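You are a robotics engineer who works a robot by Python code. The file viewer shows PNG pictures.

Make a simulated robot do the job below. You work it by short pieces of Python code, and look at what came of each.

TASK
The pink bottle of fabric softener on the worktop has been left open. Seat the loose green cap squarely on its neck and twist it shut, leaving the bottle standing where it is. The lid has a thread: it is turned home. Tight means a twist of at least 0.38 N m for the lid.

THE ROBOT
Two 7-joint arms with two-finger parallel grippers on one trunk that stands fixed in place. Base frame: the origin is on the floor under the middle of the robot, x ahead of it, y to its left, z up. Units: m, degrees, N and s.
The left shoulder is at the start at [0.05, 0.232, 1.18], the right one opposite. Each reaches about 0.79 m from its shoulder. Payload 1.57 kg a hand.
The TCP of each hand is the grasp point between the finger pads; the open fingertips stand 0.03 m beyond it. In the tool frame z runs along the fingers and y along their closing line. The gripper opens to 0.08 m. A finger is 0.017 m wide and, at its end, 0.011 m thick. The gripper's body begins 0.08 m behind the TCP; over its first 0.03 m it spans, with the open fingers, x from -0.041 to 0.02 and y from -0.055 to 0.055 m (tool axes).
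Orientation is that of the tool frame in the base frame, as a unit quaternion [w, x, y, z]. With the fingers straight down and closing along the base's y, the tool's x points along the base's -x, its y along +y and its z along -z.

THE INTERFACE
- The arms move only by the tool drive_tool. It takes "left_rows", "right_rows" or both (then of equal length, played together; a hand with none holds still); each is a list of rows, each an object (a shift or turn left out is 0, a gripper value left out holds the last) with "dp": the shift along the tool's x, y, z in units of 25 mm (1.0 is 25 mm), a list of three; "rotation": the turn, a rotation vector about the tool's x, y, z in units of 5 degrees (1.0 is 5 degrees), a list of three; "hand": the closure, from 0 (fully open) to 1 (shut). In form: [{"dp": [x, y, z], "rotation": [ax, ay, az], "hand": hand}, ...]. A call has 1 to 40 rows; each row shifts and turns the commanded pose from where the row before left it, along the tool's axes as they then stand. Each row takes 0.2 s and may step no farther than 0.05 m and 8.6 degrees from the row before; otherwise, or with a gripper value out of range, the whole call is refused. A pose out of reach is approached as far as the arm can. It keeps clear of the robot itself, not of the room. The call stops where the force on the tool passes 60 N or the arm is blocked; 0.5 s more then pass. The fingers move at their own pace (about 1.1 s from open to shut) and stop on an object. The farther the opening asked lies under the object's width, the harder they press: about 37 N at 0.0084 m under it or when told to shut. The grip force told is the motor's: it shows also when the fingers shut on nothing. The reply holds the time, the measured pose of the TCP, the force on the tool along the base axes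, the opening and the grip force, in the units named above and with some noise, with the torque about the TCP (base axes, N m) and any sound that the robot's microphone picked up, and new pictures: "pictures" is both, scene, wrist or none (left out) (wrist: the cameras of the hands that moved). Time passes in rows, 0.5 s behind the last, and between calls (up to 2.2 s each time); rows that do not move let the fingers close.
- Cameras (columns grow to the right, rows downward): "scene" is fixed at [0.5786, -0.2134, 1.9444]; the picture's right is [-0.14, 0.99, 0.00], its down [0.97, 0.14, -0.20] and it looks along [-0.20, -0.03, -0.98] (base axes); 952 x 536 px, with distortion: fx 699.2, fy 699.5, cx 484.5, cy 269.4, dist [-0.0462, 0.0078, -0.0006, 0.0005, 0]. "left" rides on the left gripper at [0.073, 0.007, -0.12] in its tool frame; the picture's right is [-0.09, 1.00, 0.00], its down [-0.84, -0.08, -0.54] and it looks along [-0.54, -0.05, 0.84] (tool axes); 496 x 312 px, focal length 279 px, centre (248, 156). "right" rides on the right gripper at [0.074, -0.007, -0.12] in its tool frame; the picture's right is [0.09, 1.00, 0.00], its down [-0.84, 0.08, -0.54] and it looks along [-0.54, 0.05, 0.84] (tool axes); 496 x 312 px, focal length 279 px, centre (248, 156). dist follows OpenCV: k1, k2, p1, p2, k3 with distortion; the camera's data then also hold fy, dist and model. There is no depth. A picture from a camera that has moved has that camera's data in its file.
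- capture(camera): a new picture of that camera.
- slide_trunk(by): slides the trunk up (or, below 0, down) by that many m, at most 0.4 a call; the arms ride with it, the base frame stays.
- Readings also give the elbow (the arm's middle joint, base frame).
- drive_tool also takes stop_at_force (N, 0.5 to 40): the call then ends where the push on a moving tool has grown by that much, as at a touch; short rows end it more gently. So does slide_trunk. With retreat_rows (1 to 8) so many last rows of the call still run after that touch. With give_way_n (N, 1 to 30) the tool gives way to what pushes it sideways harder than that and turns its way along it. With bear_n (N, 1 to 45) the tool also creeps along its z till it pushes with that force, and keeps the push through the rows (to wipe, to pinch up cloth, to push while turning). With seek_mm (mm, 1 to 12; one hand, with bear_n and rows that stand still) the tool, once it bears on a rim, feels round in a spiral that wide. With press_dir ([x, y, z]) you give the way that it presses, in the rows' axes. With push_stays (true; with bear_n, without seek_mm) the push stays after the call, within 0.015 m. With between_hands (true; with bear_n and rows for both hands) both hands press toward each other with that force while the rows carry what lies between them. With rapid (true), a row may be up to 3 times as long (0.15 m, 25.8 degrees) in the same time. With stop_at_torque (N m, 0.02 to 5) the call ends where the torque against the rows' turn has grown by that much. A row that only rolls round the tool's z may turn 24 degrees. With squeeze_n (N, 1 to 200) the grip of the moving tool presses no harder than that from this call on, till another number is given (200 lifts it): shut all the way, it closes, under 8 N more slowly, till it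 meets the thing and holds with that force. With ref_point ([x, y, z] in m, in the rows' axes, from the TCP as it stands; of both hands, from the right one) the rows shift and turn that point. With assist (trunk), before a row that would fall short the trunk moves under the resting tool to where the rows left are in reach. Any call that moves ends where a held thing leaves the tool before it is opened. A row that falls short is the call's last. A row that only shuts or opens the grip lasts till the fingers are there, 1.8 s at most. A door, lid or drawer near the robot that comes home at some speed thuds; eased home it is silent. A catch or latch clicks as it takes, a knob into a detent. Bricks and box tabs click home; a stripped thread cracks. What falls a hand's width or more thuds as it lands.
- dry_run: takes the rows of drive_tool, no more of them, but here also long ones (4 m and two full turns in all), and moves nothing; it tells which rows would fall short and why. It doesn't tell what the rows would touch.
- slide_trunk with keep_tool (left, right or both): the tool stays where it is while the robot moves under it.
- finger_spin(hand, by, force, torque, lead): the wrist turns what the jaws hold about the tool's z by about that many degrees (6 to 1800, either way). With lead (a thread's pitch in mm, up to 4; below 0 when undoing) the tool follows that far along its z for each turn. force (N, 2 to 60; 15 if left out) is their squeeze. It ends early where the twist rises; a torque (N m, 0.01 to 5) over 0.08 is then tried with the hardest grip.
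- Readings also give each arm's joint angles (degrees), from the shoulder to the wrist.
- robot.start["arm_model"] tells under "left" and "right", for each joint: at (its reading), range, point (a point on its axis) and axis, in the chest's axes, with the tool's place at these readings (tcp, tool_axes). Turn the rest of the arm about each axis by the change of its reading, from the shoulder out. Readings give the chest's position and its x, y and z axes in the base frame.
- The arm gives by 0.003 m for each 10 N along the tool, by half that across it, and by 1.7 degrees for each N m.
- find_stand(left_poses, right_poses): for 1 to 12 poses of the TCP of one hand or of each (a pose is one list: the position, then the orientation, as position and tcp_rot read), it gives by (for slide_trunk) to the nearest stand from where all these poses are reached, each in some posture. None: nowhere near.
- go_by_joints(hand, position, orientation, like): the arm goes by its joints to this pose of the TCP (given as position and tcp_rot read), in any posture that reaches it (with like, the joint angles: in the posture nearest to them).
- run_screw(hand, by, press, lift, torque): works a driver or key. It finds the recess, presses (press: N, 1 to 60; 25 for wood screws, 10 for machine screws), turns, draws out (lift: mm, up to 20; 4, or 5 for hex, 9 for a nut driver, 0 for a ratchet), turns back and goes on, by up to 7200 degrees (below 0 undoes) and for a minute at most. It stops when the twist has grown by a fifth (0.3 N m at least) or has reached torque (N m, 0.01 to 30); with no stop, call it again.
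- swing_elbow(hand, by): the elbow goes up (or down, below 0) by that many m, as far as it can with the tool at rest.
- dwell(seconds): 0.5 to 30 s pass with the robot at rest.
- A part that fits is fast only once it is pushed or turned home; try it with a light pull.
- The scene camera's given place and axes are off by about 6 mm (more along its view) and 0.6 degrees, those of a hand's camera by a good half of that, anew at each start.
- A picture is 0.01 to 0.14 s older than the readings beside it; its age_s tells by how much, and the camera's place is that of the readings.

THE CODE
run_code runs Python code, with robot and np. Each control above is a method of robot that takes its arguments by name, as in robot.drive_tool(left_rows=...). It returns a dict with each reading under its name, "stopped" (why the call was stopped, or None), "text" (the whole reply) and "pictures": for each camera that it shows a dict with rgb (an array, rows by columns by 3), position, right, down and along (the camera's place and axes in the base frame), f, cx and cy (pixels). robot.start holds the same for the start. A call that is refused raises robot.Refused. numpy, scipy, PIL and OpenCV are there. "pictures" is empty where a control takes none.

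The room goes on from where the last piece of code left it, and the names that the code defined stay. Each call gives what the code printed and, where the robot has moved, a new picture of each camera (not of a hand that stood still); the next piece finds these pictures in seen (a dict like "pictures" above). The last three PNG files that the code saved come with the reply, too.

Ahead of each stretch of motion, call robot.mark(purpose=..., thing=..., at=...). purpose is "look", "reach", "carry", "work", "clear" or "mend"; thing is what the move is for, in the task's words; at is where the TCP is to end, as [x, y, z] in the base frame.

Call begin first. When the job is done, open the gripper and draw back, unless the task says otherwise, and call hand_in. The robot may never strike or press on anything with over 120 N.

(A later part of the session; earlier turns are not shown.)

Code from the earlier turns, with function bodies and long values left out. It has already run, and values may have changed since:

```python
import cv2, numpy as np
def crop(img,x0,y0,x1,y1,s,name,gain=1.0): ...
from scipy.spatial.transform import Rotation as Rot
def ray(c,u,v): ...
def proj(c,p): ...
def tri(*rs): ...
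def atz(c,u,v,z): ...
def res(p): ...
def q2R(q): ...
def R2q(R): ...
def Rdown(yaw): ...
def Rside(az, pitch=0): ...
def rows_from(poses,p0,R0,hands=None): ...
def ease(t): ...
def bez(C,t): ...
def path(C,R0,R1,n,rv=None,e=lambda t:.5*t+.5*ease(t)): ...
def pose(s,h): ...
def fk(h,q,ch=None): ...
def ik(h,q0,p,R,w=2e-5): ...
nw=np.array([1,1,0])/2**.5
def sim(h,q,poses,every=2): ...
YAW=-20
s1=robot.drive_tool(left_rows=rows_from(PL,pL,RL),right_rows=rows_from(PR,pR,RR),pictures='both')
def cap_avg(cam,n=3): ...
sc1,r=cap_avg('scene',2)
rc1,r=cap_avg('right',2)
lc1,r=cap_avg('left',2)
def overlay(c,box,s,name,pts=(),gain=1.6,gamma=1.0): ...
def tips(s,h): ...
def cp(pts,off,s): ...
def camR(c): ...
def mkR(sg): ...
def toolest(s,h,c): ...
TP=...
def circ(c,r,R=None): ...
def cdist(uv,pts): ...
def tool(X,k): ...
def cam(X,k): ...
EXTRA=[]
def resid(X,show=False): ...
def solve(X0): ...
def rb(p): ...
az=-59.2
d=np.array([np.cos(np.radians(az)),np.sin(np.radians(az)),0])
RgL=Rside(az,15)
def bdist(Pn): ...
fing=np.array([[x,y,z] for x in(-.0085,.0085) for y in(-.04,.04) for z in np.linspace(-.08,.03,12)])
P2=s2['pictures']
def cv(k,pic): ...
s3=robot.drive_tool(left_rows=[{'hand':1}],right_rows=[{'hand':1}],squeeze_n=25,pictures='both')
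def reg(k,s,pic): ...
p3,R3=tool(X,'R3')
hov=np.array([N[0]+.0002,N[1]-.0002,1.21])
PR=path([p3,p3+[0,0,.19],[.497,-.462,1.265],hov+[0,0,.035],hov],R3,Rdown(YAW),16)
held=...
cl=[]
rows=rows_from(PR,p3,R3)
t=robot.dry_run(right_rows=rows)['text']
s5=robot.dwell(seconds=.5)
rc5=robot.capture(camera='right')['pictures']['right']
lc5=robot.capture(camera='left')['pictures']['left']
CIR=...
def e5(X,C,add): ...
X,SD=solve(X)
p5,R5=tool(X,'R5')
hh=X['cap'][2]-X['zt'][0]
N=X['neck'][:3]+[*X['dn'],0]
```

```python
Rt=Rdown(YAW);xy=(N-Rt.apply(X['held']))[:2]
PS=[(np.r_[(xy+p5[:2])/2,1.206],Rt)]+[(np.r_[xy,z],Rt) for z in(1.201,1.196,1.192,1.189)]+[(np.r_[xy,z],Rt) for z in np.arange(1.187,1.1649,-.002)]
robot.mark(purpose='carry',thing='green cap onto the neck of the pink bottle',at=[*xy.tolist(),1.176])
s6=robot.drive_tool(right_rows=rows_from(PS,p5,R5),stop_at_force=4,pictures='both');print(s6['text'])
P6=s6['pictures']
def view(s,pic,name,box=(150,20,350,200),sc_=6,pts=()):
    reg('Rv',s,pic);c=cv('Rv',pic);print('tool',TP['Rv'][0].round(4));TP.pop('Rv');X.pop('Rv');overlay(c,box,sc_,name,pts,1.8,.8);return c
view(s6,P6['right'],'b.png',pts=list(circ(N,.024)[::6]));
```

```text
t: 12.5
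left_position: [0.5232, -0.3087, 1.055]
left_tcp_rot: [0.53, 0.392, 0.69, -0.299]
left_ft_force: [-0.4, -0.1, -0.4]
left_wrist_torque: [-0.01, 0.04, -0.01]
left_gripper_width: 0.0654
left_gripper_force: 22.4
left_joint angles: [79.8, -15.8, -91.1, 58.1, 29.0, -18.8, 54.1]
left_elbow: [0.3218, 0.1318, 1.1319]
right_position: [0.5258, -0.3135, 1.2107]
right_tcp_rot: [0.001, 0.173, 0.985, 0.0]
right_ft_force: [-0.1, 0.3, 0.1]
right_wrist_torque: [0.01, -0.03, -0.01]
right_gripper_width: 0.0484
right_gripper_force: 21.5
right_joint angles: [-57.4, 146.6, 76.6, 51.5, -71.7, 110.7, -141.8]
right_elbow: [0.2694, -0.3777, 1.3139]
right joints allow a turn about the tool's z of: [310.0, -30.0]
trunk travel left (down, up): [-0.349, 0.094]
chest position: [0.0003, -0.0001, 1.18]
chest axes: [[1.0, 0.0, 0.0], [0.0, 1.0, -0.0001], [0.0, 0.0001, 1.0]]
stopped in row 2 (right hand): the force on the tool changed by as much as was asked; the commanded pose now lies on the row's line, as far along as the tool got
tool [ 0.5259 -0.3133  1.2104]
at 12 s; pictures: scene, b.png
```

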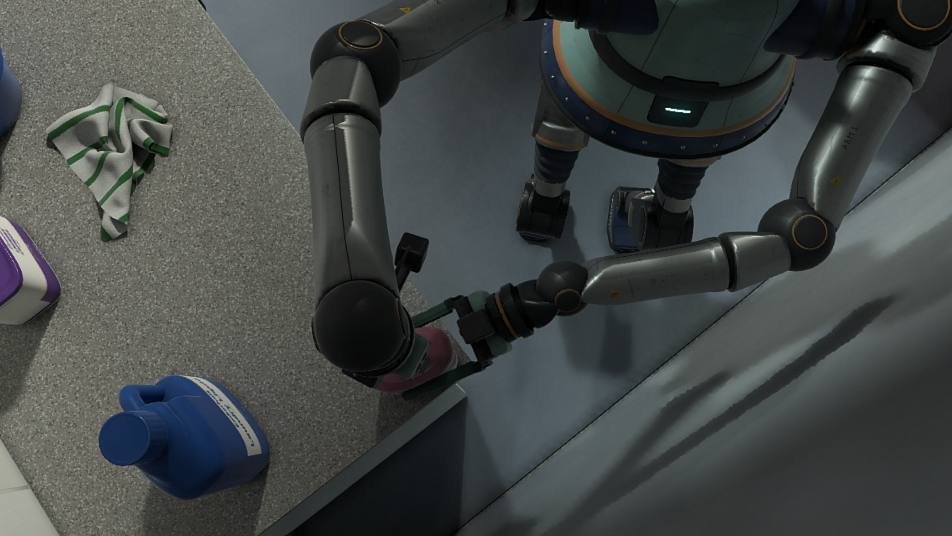

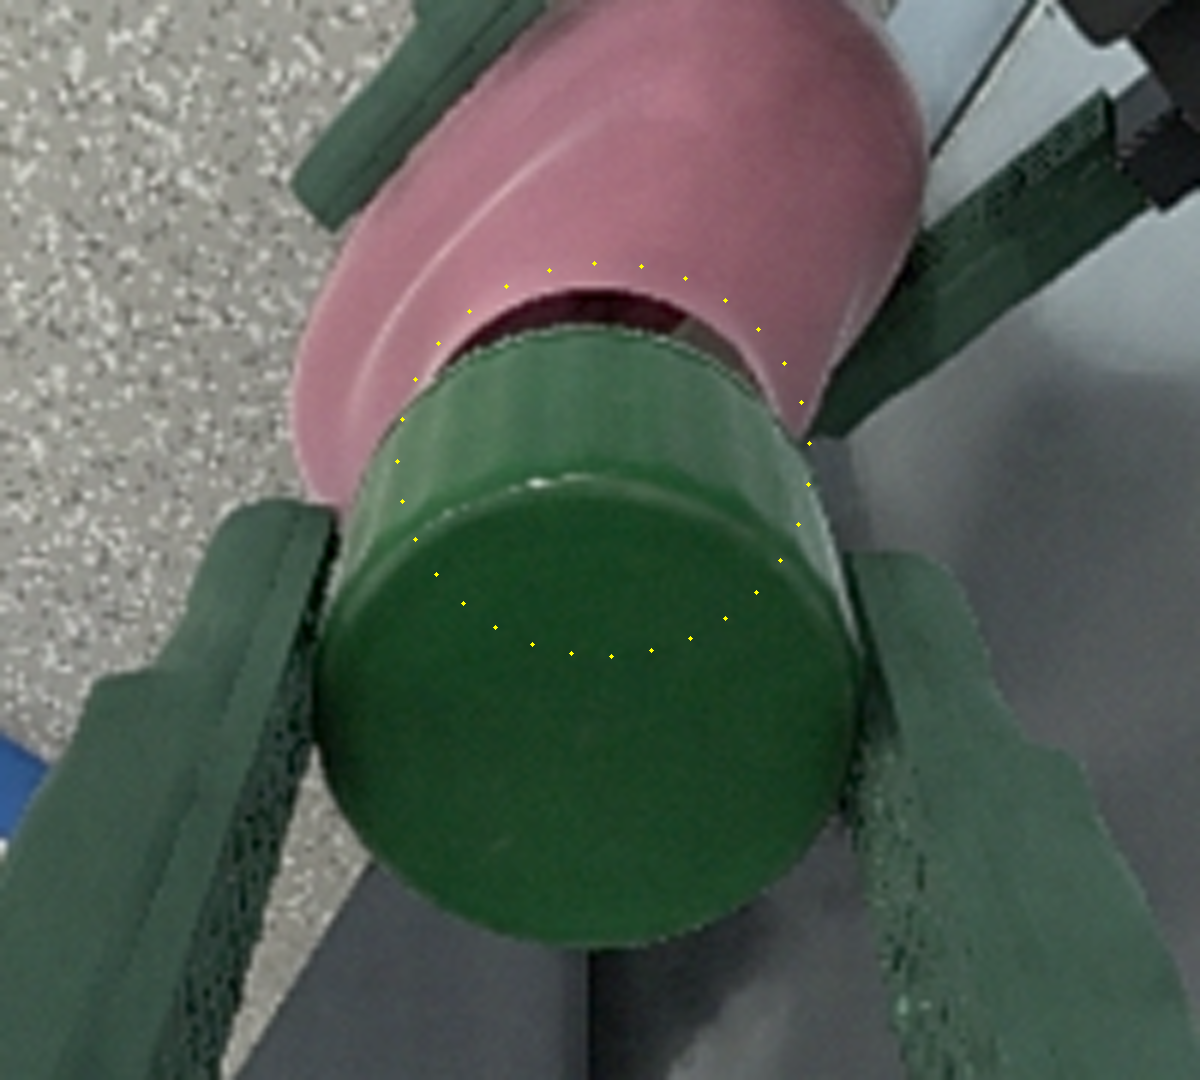

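```python
overlay(cv('L1',lc1),(200,110,310,210),10,'a.png',list(circ([N[0],N[1],1.171],.022)[::15]),1.8,.7)
overlay(cv('sc',sc1),(372,325,432,385),16,'b.png',[],2,.7)
lc6=robot.capture(camera='left')['pictures']['left']
overlay(cv('L5',lc6),(0,0,496,312),3,'c.png',list(circ(N,.022)[::10]),2,.7)
# worktop height from its grain, seen from two heights
c1=cv('R1',rc1);c2=cv('R2',P2['right'])
g1=cv2.cvtColor(c1['rgb'],cv2.COLOR_RGB2GRAY).astype(np.float32);g2=cv2.cvtColor(c2['rgb'],cv2.COLOR_RGB2GRAY).astype(np.float32)
uv=np.array([(u,v) for u in range(20,400,2) for v in range(5,70,2)],float)
RY=np.array([ray(c2,u+.5,v+.5)[1] for u,v in uv]);a=g2[uv[:,1].astype(int),uv[:,0].astype(int)]
for z in np.arange(.88,.925,.004):
    w=c2['position']+RY*((z-c2['position'][2])/RY[:,2:3]);q=(proj(c1,w)-.5).astype(np.float32)
    print(round(z,3),round(max(np.corrcoef(a,cv2.remap(g1,q[:,:1]+du,q[:,1:]+dv,cv2.INTER_LINEAR).ravel())[0,1] for du in(-1,0,1) for dv in(-1,0,1)),2))
```

```text
0.88 0.43
0.884 0.46
0.888 0.49
0.892 0.54
0.896 0.62
0.9 0.75
0.904 0.86
0.908 0.93
0.912 0.87
0.916 0.82
0.92 0.67
0.924 0.57
at 12 s; pictures: a.png, b.png, c.png
```

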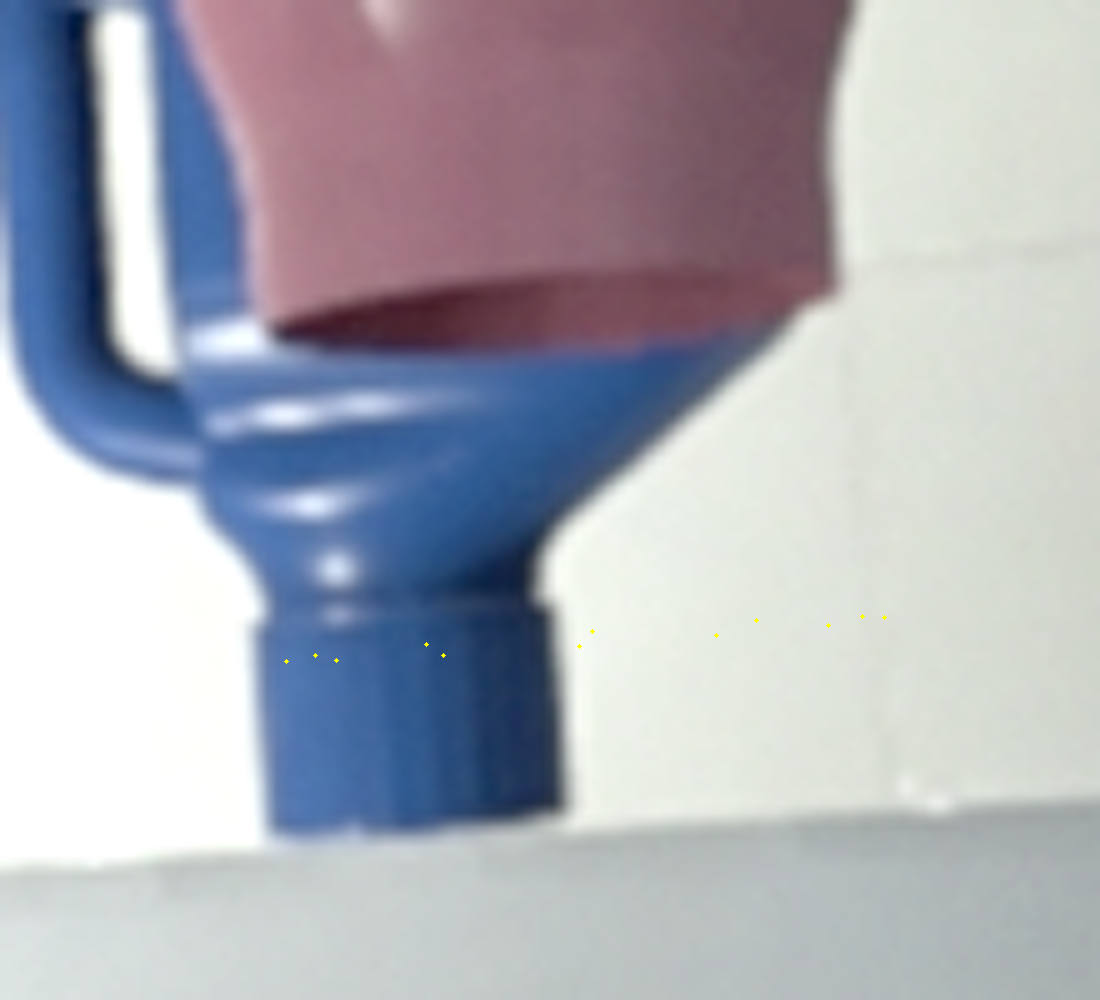

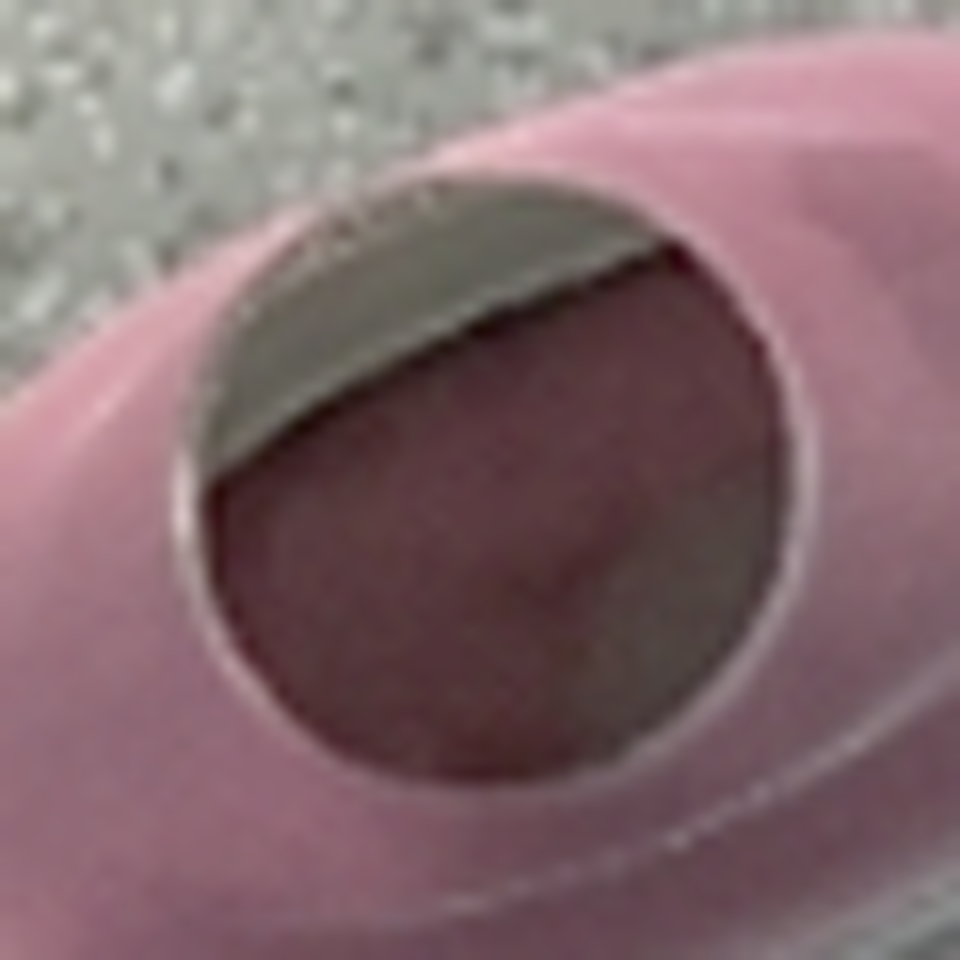

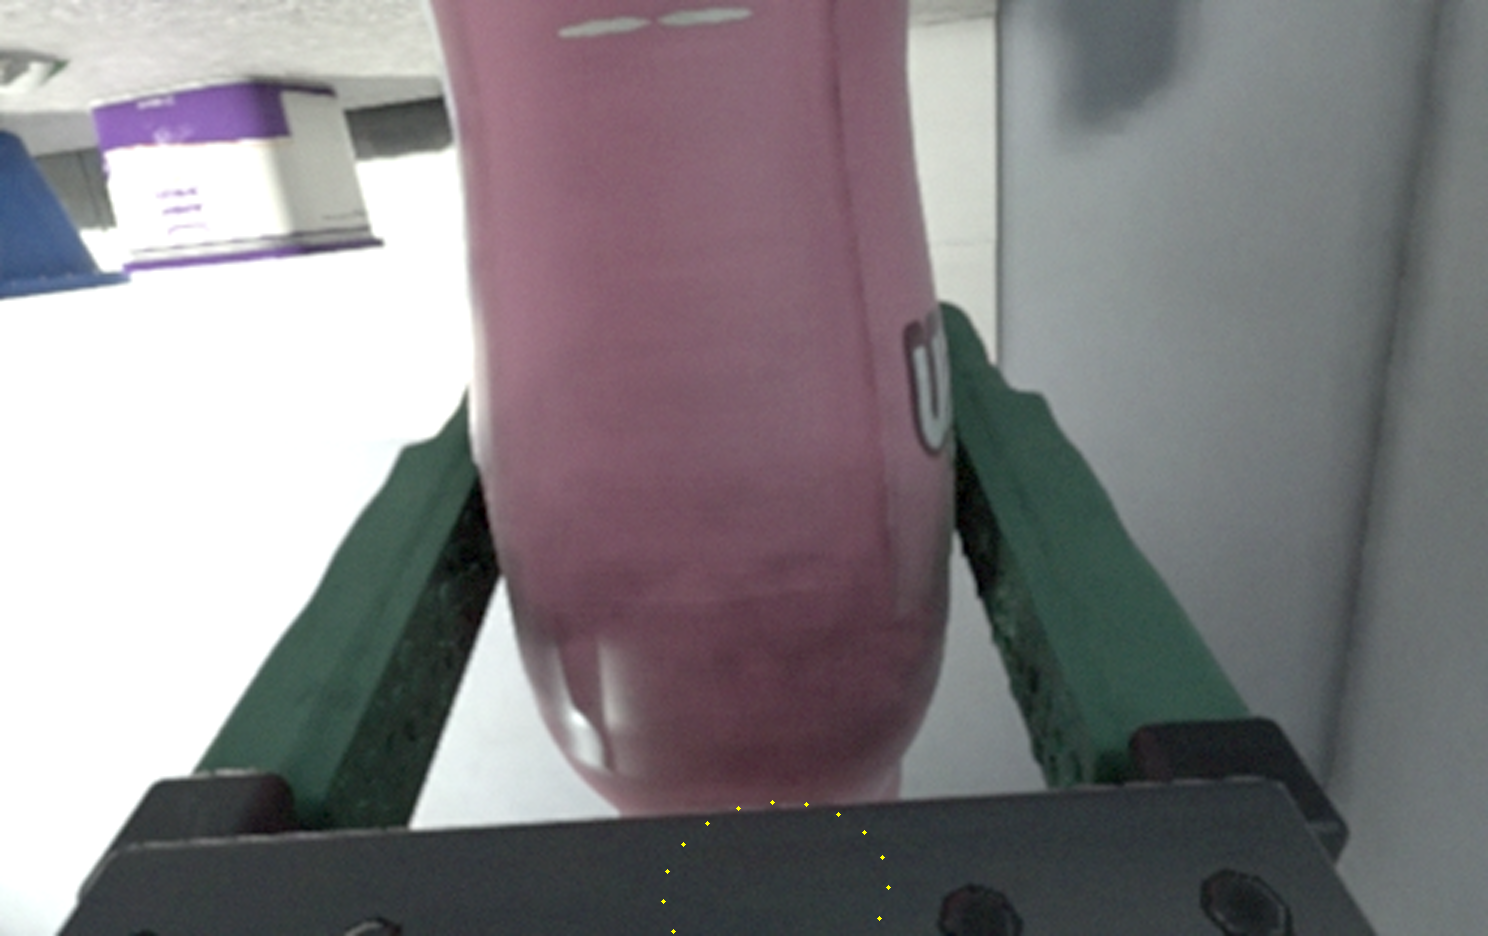

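```python
p6=np.array([0,0,0.]);sh=np.array([.0012,.0003,0])
R6=Rot.from_rotvec(np.radians([-.03,-.15,0]))*Rt
PS=[(sh+[0,0,.0001],Rt)]+[(sh+[0,0,-k],Rt) for k in [.001]+list(np.arange(.003,.0271,.002))]
robot.mark(purpose='carry',thing='green cap onto the neck of the pink bottle',at=[*xy.tolist(),1.19])
s7=robot.drive_tool(right_rows=rows_from(PS,p6,R6),stop_at_force=5,pictures='both');print(s7['text'])
P7=s7['pictures']
view(s7,P7['right'],'b.png',pts=list(circ(N,.024)[::6]));
```

```text
t: 15.8
left_position: [0.5234, -0.3086, 1.055]
left_tcp_rot: [0.53, 0.392, 0.69, -0.299]
left_ft_force: [-0.8, -0.4, 1.1]
left_wrist_torque: [0.02, 0.0, 0.0]
left_gripper_width: 0.0654
left_gripper_force: 22.1
left_joint angles: [79.7, -15.7, -91.0, 58.1, 28.9, -18.8, 54.1]
left_elbow: [0.3218, 0.1318, 1.1319]
right_position: [0.5271, -0.3133, 1.183]
right_tcp_rot: [-0.004, 0.173, 0.985, -0.002]
right_ft_force: [-0.8, -0.7, -0.5]
right_wrist_torque: [-0.02, 0.01, 0.0]
right_gripper_width: 0.0484
right_gripper_force: 21.5
right_joint angles: [-54.1, 145.9, 63.9, 56.4, -63.3, 103.1, -141.7]
right_elbow: [0.2616, -0.3813, 1.3213]
right joints allow a turn about the tool's z of: [310.0, -30.0]
trunk travel left (down, up): [-0.349, 0.094]
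chest position: [-0.0009, 0.0005, 1.1801]
chest axes: [[1.0, 0.0, 0.0], [0.0, 1.0, 0.0001], [0.0, -0.0001, 1.0]]
tool [ 0.5267 -0.3125  1.183 ]
at 16 s; pictures: scene, right, b.png
```

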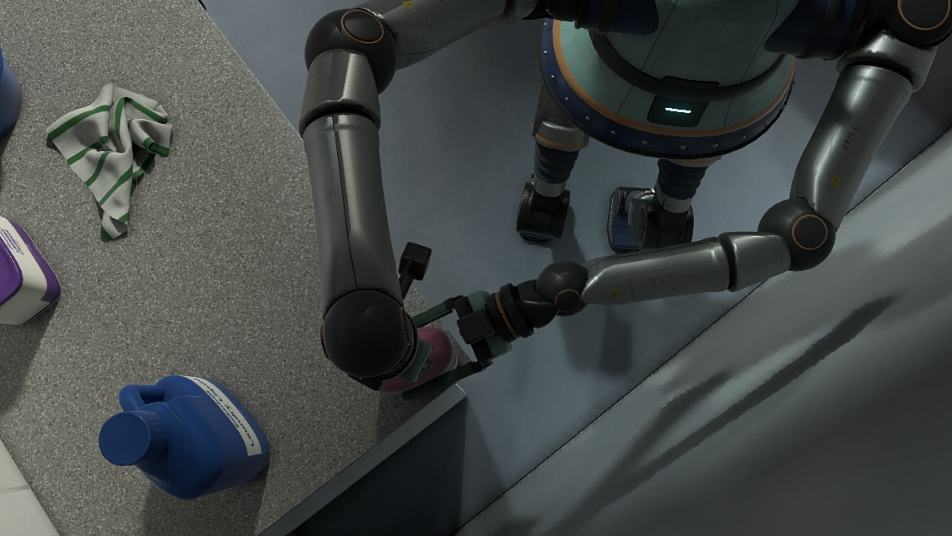

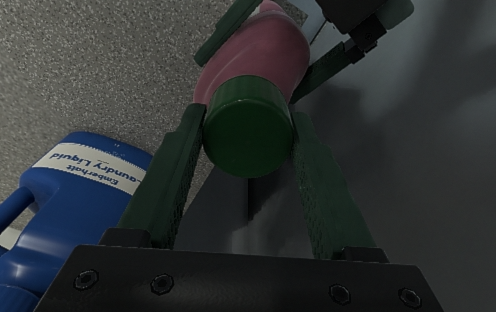

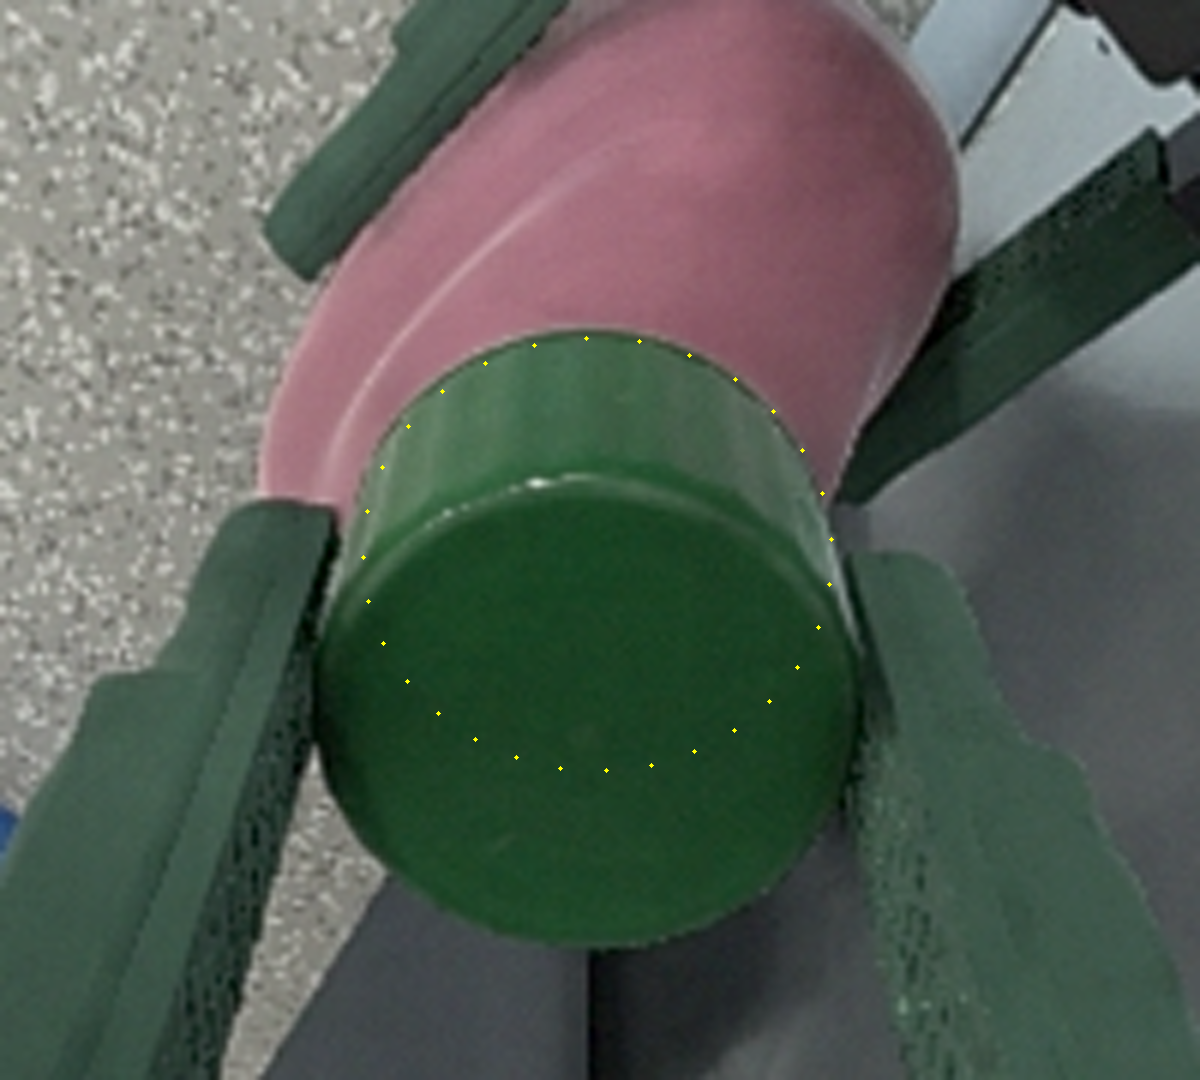

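```python
robot.mark(purpose='carry',thing='green cap onto the neck of the pink bottle',at=[*xy.tolist(),1.179])
s8=robot.drive_tool(right_rows=[{'dp':[0,0,.04]}]*12,stop_at_force=4,pictures='both');print(s8['text'])
P8=s8['pictures']
pic=P8.get('right') or robot.capture(camera='right')['pictures']['right']
view(s8,pic,'b.png',pts=list(circ(N,.024)[::6]));
```

```text
t: 17.4
left_position: [0.5231, -0.3088, 1.055]
left_tcp_rot: [0.53, 0.392, 0.69, -0.3]
left_ft_force: [-0.8, -0.8, -0.1]
left_wrist_torque: [-0.03, 0.01, -0.01]
left_gripper_width: 0.0654
left_gripper_force: 22.3
left_joint angles: [79.7, -15.7, -91.0, 58.1, 28.9, -18.8, 54.2]
left_elbow: [0.3244, 0.1342, 1.1287]
right_position: [0.5263, -0.3129, 1.1822]
right_tcp_rot: [-0.003, 0.171, 0.985, 0.001]
right_ft_force: [0.2, 0.2, 0.2]
right_wrist_torque: [0.09, -0.04, 0.05]
right_gripper_width: 0.0484
right_gripper_force: 20.9
right_joint angles: [-54.1, 145.5, 63.9, 56.9, -63.2, 102.7, -141.6]
right_elbow: [0.2598, -0.3863, 1.3228]
right joints allow a turn about the tool's z of: [310.0, -30.0]
trunk travel left (down, up): [-0.349, 0.094]
chest position: [-0.0009, 0.0005, 1.18]
chest axes: [[1.0, 0.0, 0.0], [0.0, 1.0, 0.0], [0.0, 0.0, 1.0]]
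stopped in row 5 (right hand): the force on the tool changed by as much as was asked; the commanded pose now lies on the row's line, as far along as the tool got
tool [ 0.5267 -0.3119  1.1828]
at 17 s; pictures: scene, b.png
```

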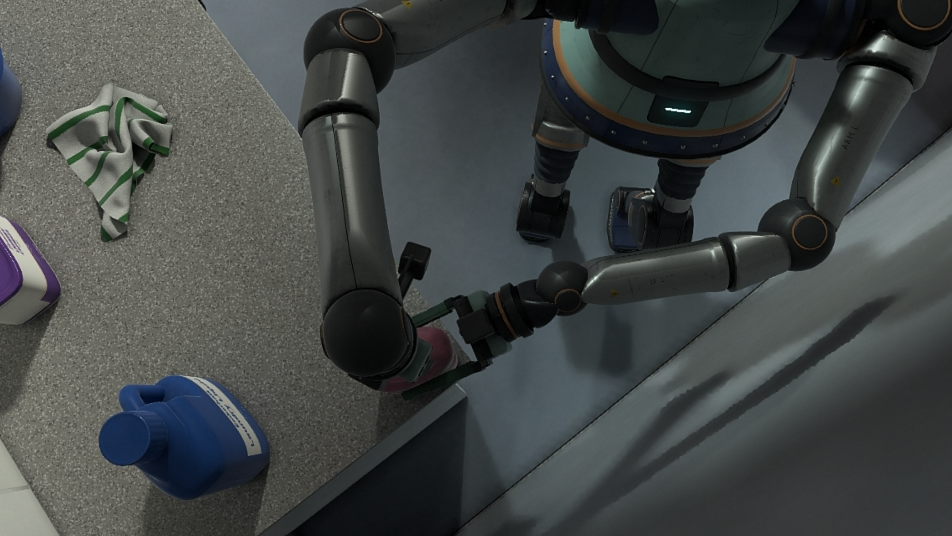

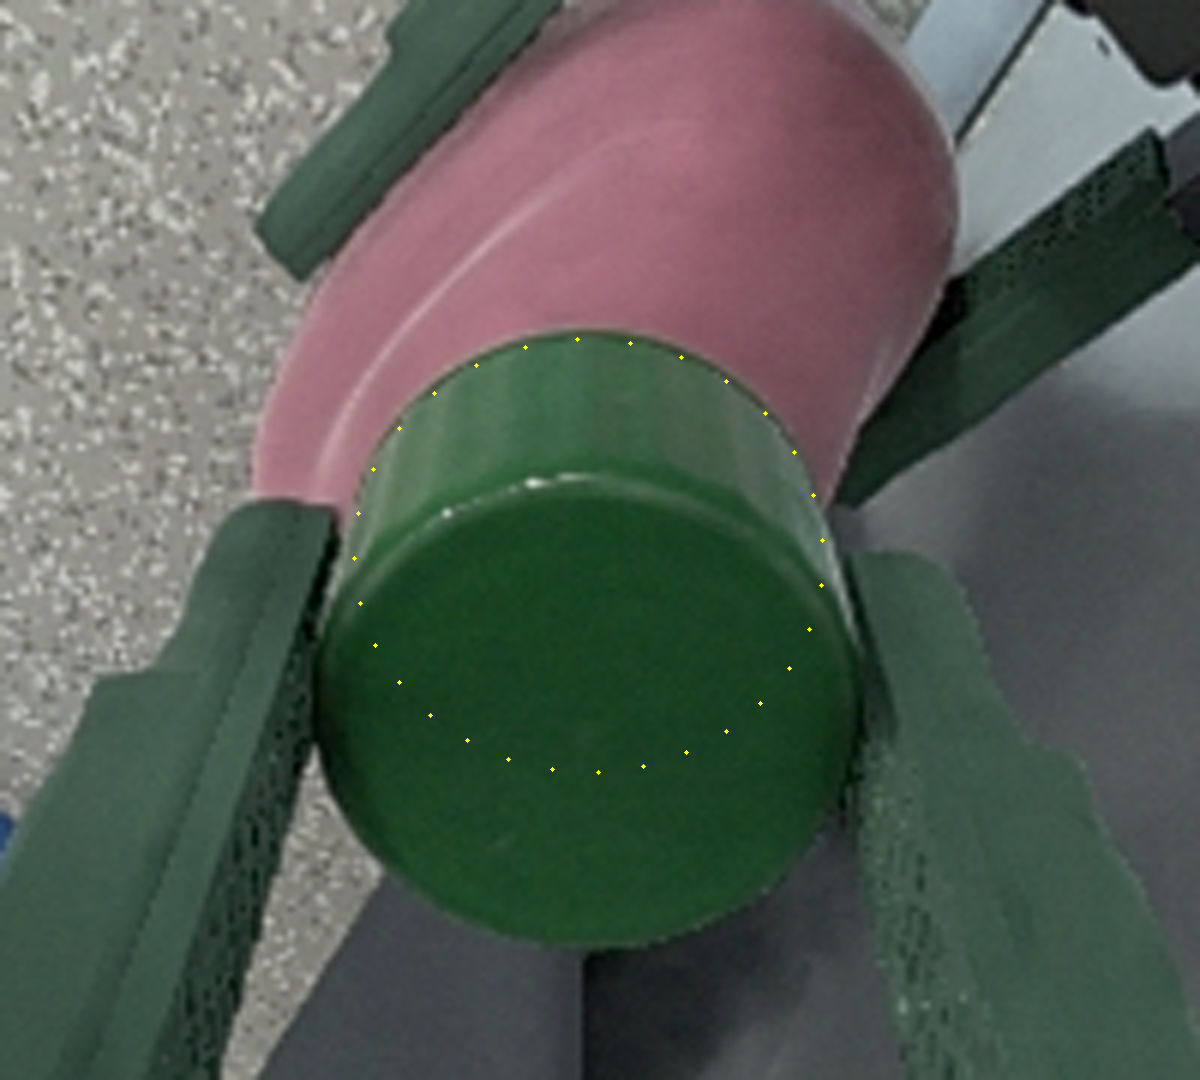

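```python
rows=[{'rotation':[0,0,a/5]} for a in [4]+[8]*29+[7,6]+[5]*8]
t=robot.dry_run(right_rows=rows)['text'];print(t)
if t.startswith('every'):
    robot.mark(purpose='work',thing='green cap: twist it shut',at=[*xy.tolist(),1.18])
    s9=robot.drive_tool(right_rows=rows,bear_n=5,stop_at_torque=.22,pictures='both');print(s9['text'])
    P9=s9['pictures']
    pic=P9.get('right') or robot.capture(camera='right')['pictures']['right']
    view(s9,pic,'b.png')
    def yaw(s): return (np.degrees((pose(s,'right')[1]*Rdown(YAW).inv()).as_euler('ZYX'))).round(1)
    print(yaw(s9))
```

```text
every row is in reach
t: 24.7
left_position: [0.5229, -0.3087, 1.055]
left_tcp_rot: [0.53, 0.391, 0.691, -0.299]
left_ft_force: [0.9, 0.8, -0.4]
left_wrist_torque: [-0.01, -0.11, 0.27]
left_gripper_width: 0.0654
left_gripper_force: 22.4
left_joint angles: [79.7, -15.8, -90.9, 58.2, 28.7, -19.0, 54.2]
left_elbow: [0.3244, 0.1342, 1.1287]
right_position: [0.5263, -0.3125, 1.1785]
right_tcp_rot: [-0.001, -0.695, 0.719, 0.0]
right_ft_force: [1.0, -0.5, 0.1]
right_wrist_torque: [0.04, -0.09, -0.21]
right_gripper_width: 0.0484
right_gripper_force: 21.4
right_joint angles: [-49.0, 147.5, 52.2, 58.2, -55.0, 97.7, 108.6]
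right_elbow: [0.2503, -0.3767, 1.339]
right joints allow a turn about the tool's z of: [60.0, -280.0]
trunk travel left (down, up): [-0.349, 0.094]
chest position: [-0.0008, 0.0005, 1.18]
chest axes: [[1.0, 0.0, -0.0001], [0.0, 1.0, 0.0], [0.0001, 0.0, 1.0]]
stopped in row 34 (right hand): the torque grew by the amount asked; the commanded pose is now the measured one
tool [ 0.5259 -0.3122  1.1788]
[1.081e+02 1.000e-01 1.000e-01]
at 25 s; pictures: scene, right, b.png
```

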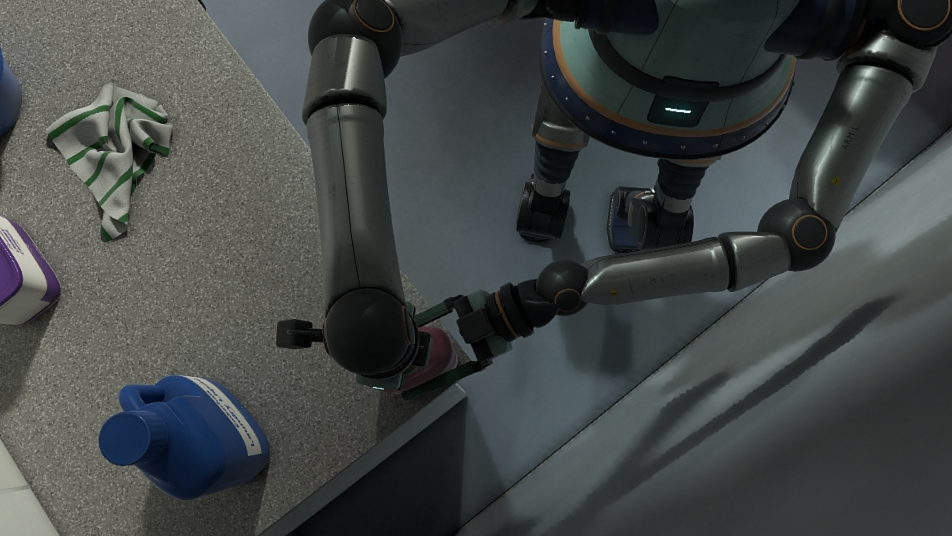

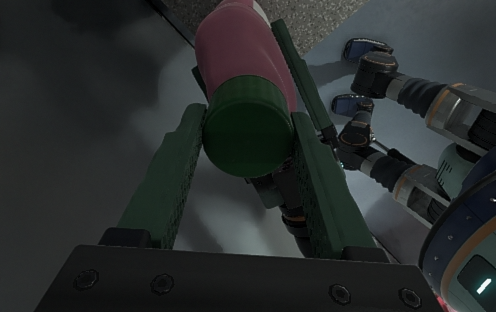

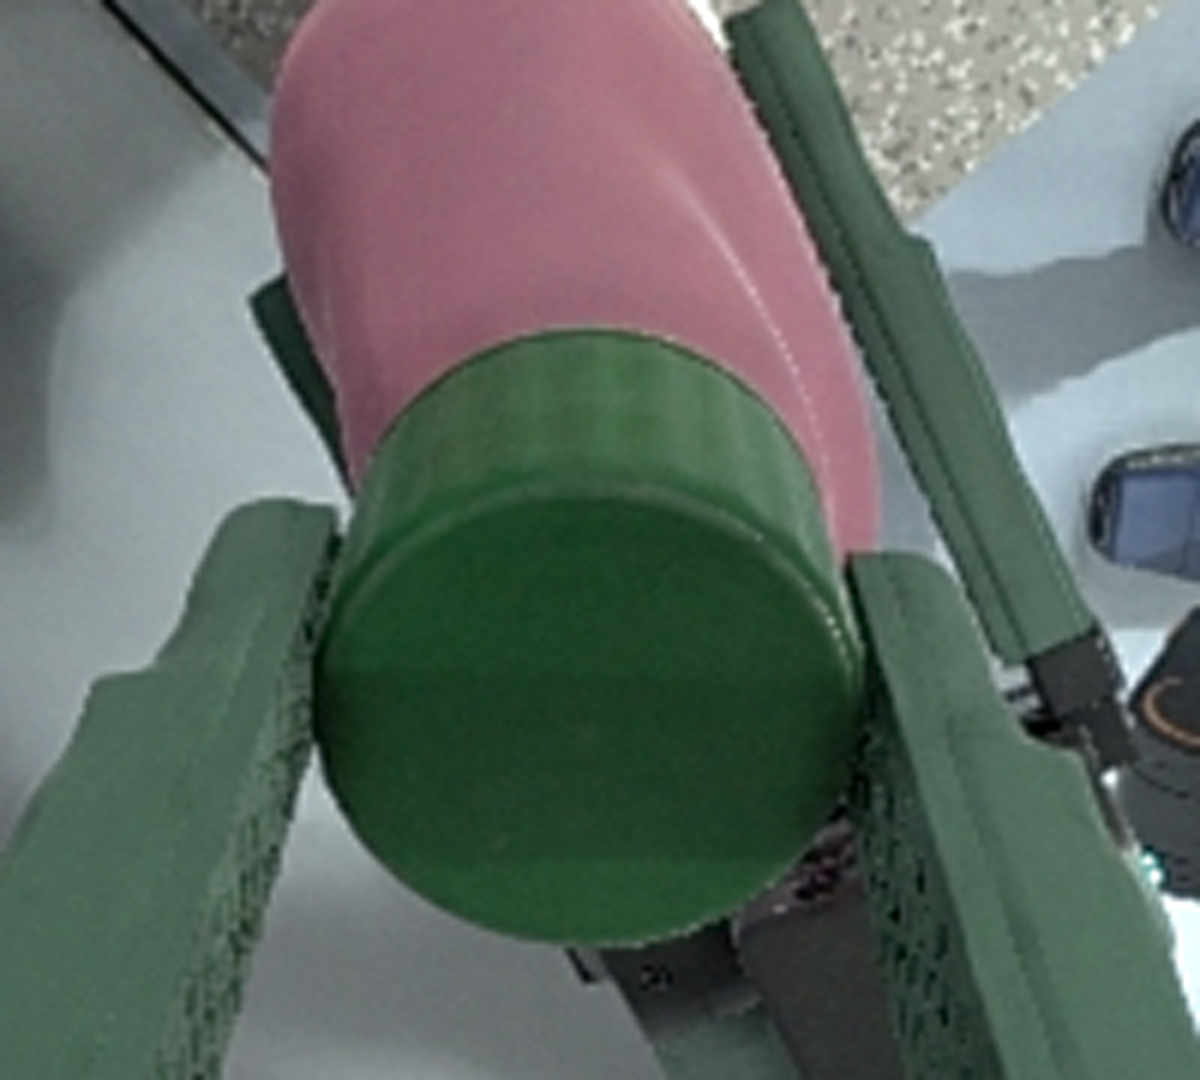

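```python
s10=robot.drive_tool(right_rows=[{'rotation':[0,0,.2],'dp':[0,0,.0005]}]*8,stop_at_torque=.65,pictures='both');print(s10['text']);print(yaw(s10))
pic=s10['pictures'].get('right') or robot.capture(camera='right')['pictures']['right']
view(s10,pic,'b.png');
```

```text
t: 28.1
left_position: [0.5231, -0.3088, 1.0551]
left_tcp_rot: [0.527, 0.398, 0.687, -0.304]
left_ft_force: [3.0, -0.9, 0.2]
left_wrist_torque: [0.12, 0.02, -0.44]
left_gripper_width: 0.0654
left_gripper_force: 22.2
left_joint angles: [80.8, -15.5, -92.4, 57.9, 31.3, -17.0, 53.4]
left_elbow: [0.3241, 0.1331, 1.1327]
right_position: [0.5263, -0.3121, 1.1784]
right_tcp_rot: [-0.001, -0.654, 0.756, 0.002]
right_ft_force: [-1.5, 0.5, -0.1]
right_wrist_torque: [0.08, -0.02, 0.51]
right_gripper_width: 0.0484
right_gripper_force: 21.4
right_joint angles: [-50.5, 146.9, 55.5, 58.0, -57.4, 99.1, 115.6]
right_elbow: [0.2547, -0.3799, 1.3324]
right joints allow a turn about the tool's z of: [50.0, -290.0]
trunk travel left (down, up): [-0.349, 0.094]
chest position: [-0.0009, 0.0005, 1.1799]
chest axes: [[1.0, 0.0, 0.0], [0.0, 1.0, 0.0], [0.0, 0.0, 1.0]]
[ 1.017e+02 -1.000e-01  2.000e-01]
tool [ 0.5258 -0.3113  1.1787]
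at 28 s; pictures: scene, right, b.png
```

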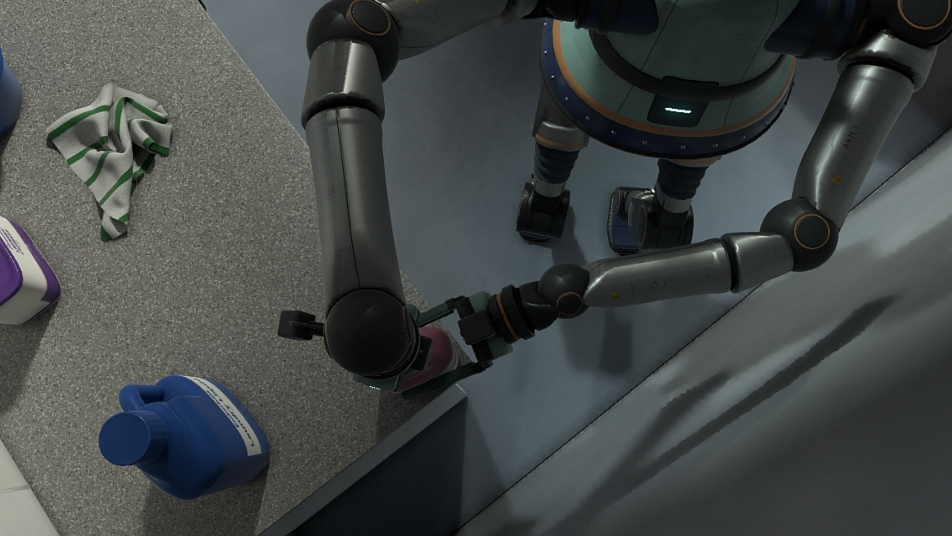

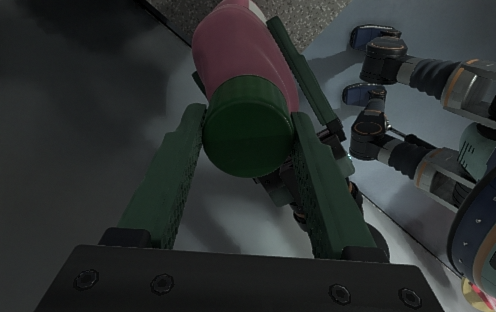

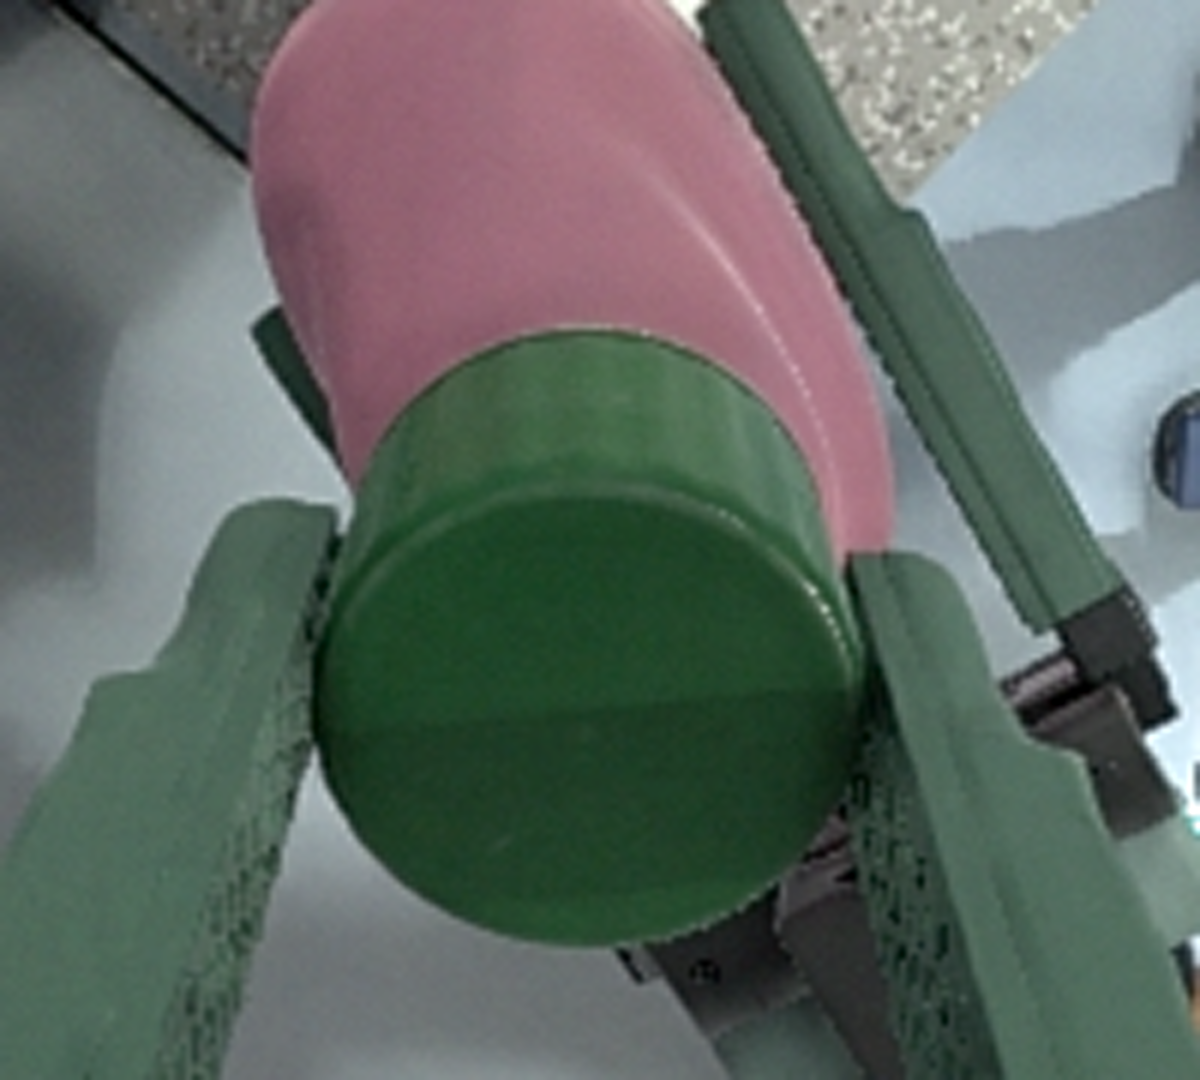

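```python
s11=robot.dwell(seconds=.5)
for k in('right_wrist_torque','left_wrist_torque','right_mean force','left_mean force','right_position','left_position'): print(k,s11[k])
print(yaw(s11),[l for l in s11['text'].split('\n') if 'sound' in l])
pR,RR=pose(s11,'right');pL,RL=pose(s11,'left')
# ways out, checked only
upR=pR+[-.03,-.07,.075]
PRo=path([pR,pR+[0,0,.06],pR+[0,0,.075],upR],RR,RR,10)
outL=np.array([.526,-.313,1.125])-d*.10
PLo=path([pL,pL-d*.03+[0,0,.025],outL],RgL,Rside(az,35),10)
sim('left',s11['left_joint angles'],PLo)
print([round(bdist(p+R.apply(fing)),4) for p,R in PLo])
print(robot.dry_run(left_rows=rows_from(PLo,pL,RgL),right_rows=rows_from(PRo,pR,RR))['text'])
```

```text
right_wrist_torque [0.02, 0.02, 0.5]
left_wrist_torque [0.08, -0.03, -0.44]
right_mean force [-2.77, 1.37, -0.79]
left_mean force [2.74, -0.8, 0.58]
right_position [0.5262, -0.3124, 1.1784]
left_position [0.523, -0.3089, 1.0551]
[ 1.016e+02 -1.000e-01  2.000e-01] []
1 [ 0.518 -0.3    1.063] [ 85. -14. -94.  62.  37. -22.  53.] err 0.0 elbow [0.329 0.142 1.152] wall 0.334 worst 0.334
3 [ 0.509 -0.285  1.077] [ 91. -11. -96.  68.  47. -26.  50.] err 0.0 elbow [0.335 0.156 1.181] wall 0.347 worst 0.348
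5 [ 0.497 -0.265  1.094] [ 97.  -8. -96.  74.  58. -31.  46.] err 0.0 elbow [0.337 0.173 1.21 ] wall 0.361 worst 0.363
7 [ 0.484 -0.243  1.112] [101.  -5. -94.  79.  67. -36.  42.] err 0.0 elbow [0.337 0.189 1.233] wall 0.372 worst 0.375
9 [ 0.475 -0.227  1.125] [104.  -2. -93.  82.  73. -40.  39.] err 0.0 elbow [0.335 0.202 1.248] wall 0.38 worst 0.383
[np.float64(0.0064), np.float64(0.0066), np.float64(0.0065), np.float64(0.0065), np.float64(0.0079), np.float64(0.0114), np.float64(0.019), np.float64(0.0296), np.float64(0.0409), np.float64(0.05)]
right hand would fall short: row 4 (row 4: joint 2, 6 at its end (1 is at the shoulder); short by 0.01 m and 0.0 degrees; another posture of the arm reaches the last pose; with assist the robot looks for a place from which the rows are in reach)
at 29 s; pictures: scene
```

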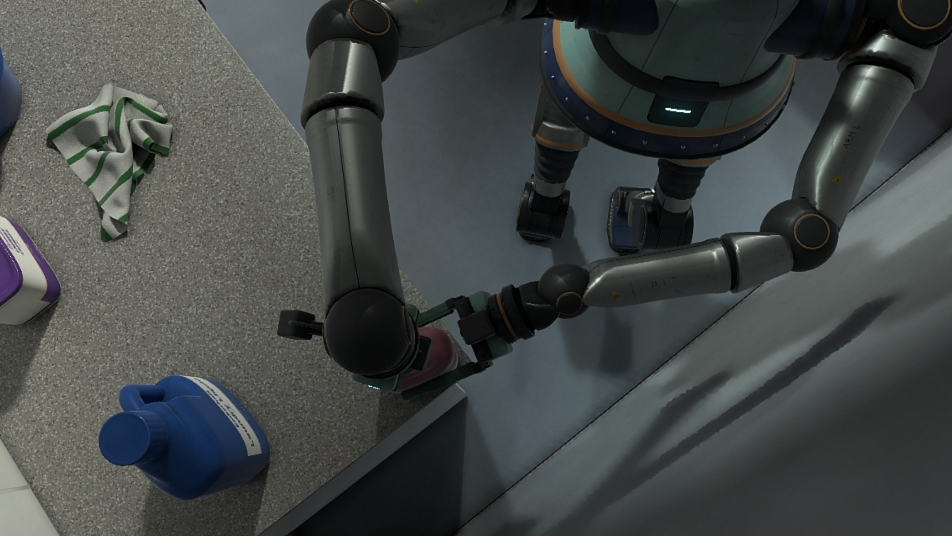

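```python
tx=RR.apply([1,0,0]);upR=pR+[-.05,-.11,.075]
PRo=path([pR,pR+tx*.015+[0,0,.04],pR+tx*.06+[0,0,.07],upR],RR,RR,8)
rows=[{'hand':0}]+rows_from(PRo,pR,RR)
t=robot.dry_run(right_rows=rows)['text'];print(t)
if t.startswith('every'):
    robot.mark(purpose='clear',thing='green cap',at=upR.tolist())
    s12=robot.drive_tool(right_rows=rows,pictures='both');print(s12['text'])
    overlay(cv('sc',s12['pictures']['scene']),(330,280,510,420),6,'a.png',list(circ([N[0],N[1],1.1735],.024)[::10]),2,.7)
for k,pp in (('L0',[(310,0),(180,155)]),('R0',[(425,0),(260.7,120.7)])):
    print([round(atz(cam(X,k),u,v,0)@nw,3) for u,v in pp])
```

```text
every row is in reach
t: 31.2
left_position: [0.5229, -0.309, 1.0551]
left_tcp_rot: [0.529, 0.394, 0.689, -0.301]
left_ft_force: [-0.7, -0.8, 0.1]
left_wrist_torque: [-0.03, -0.01, -0.02]
left_gripper_width: 0.0654
left_gripper_force: 22.6
left_joint angles: [80.0, -15.6, -91.4, 58.2, 29.6, -18.3, 53.9]
left_elbow: [0.3256, 0.1337, 1.1316]
right_position: [0.4743, -0.421, 1.255]
right_tcp_rot: [0.0, -0.647, 0.762, 0.002]
right_ft_force: [-1.3, 0.0, 0.4]
right_wrist_torque: [0.02, -0.01, -0.01]
right_gripper_width: 0.0801
right_gripper_force: 0.0
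right_joint angles: [-42.7, 138.8, 56.9, 48.5, -64.7, 113.2, 101.5]
right_elbow: [0.2172, -0.4132, 1.3444]
right joints allow a turn about the tool's z of: [70.0, -270.0]
trunk travel left (down, up): [-0.349, 0.094]
chest position: [-0.0011, 0.0003, 1.18]
chest axes: [[1.0, 0.0001, 0.0002], [-0.0001, 1.0, 0.0002], [-0.0002, -0.0002, 1.0]]
[np.float64(0.463), np.float64(0.46)]
[np.float64(0.474), np.float64(0.474)]
at 31 s; pictures: scene, right, a.png
```

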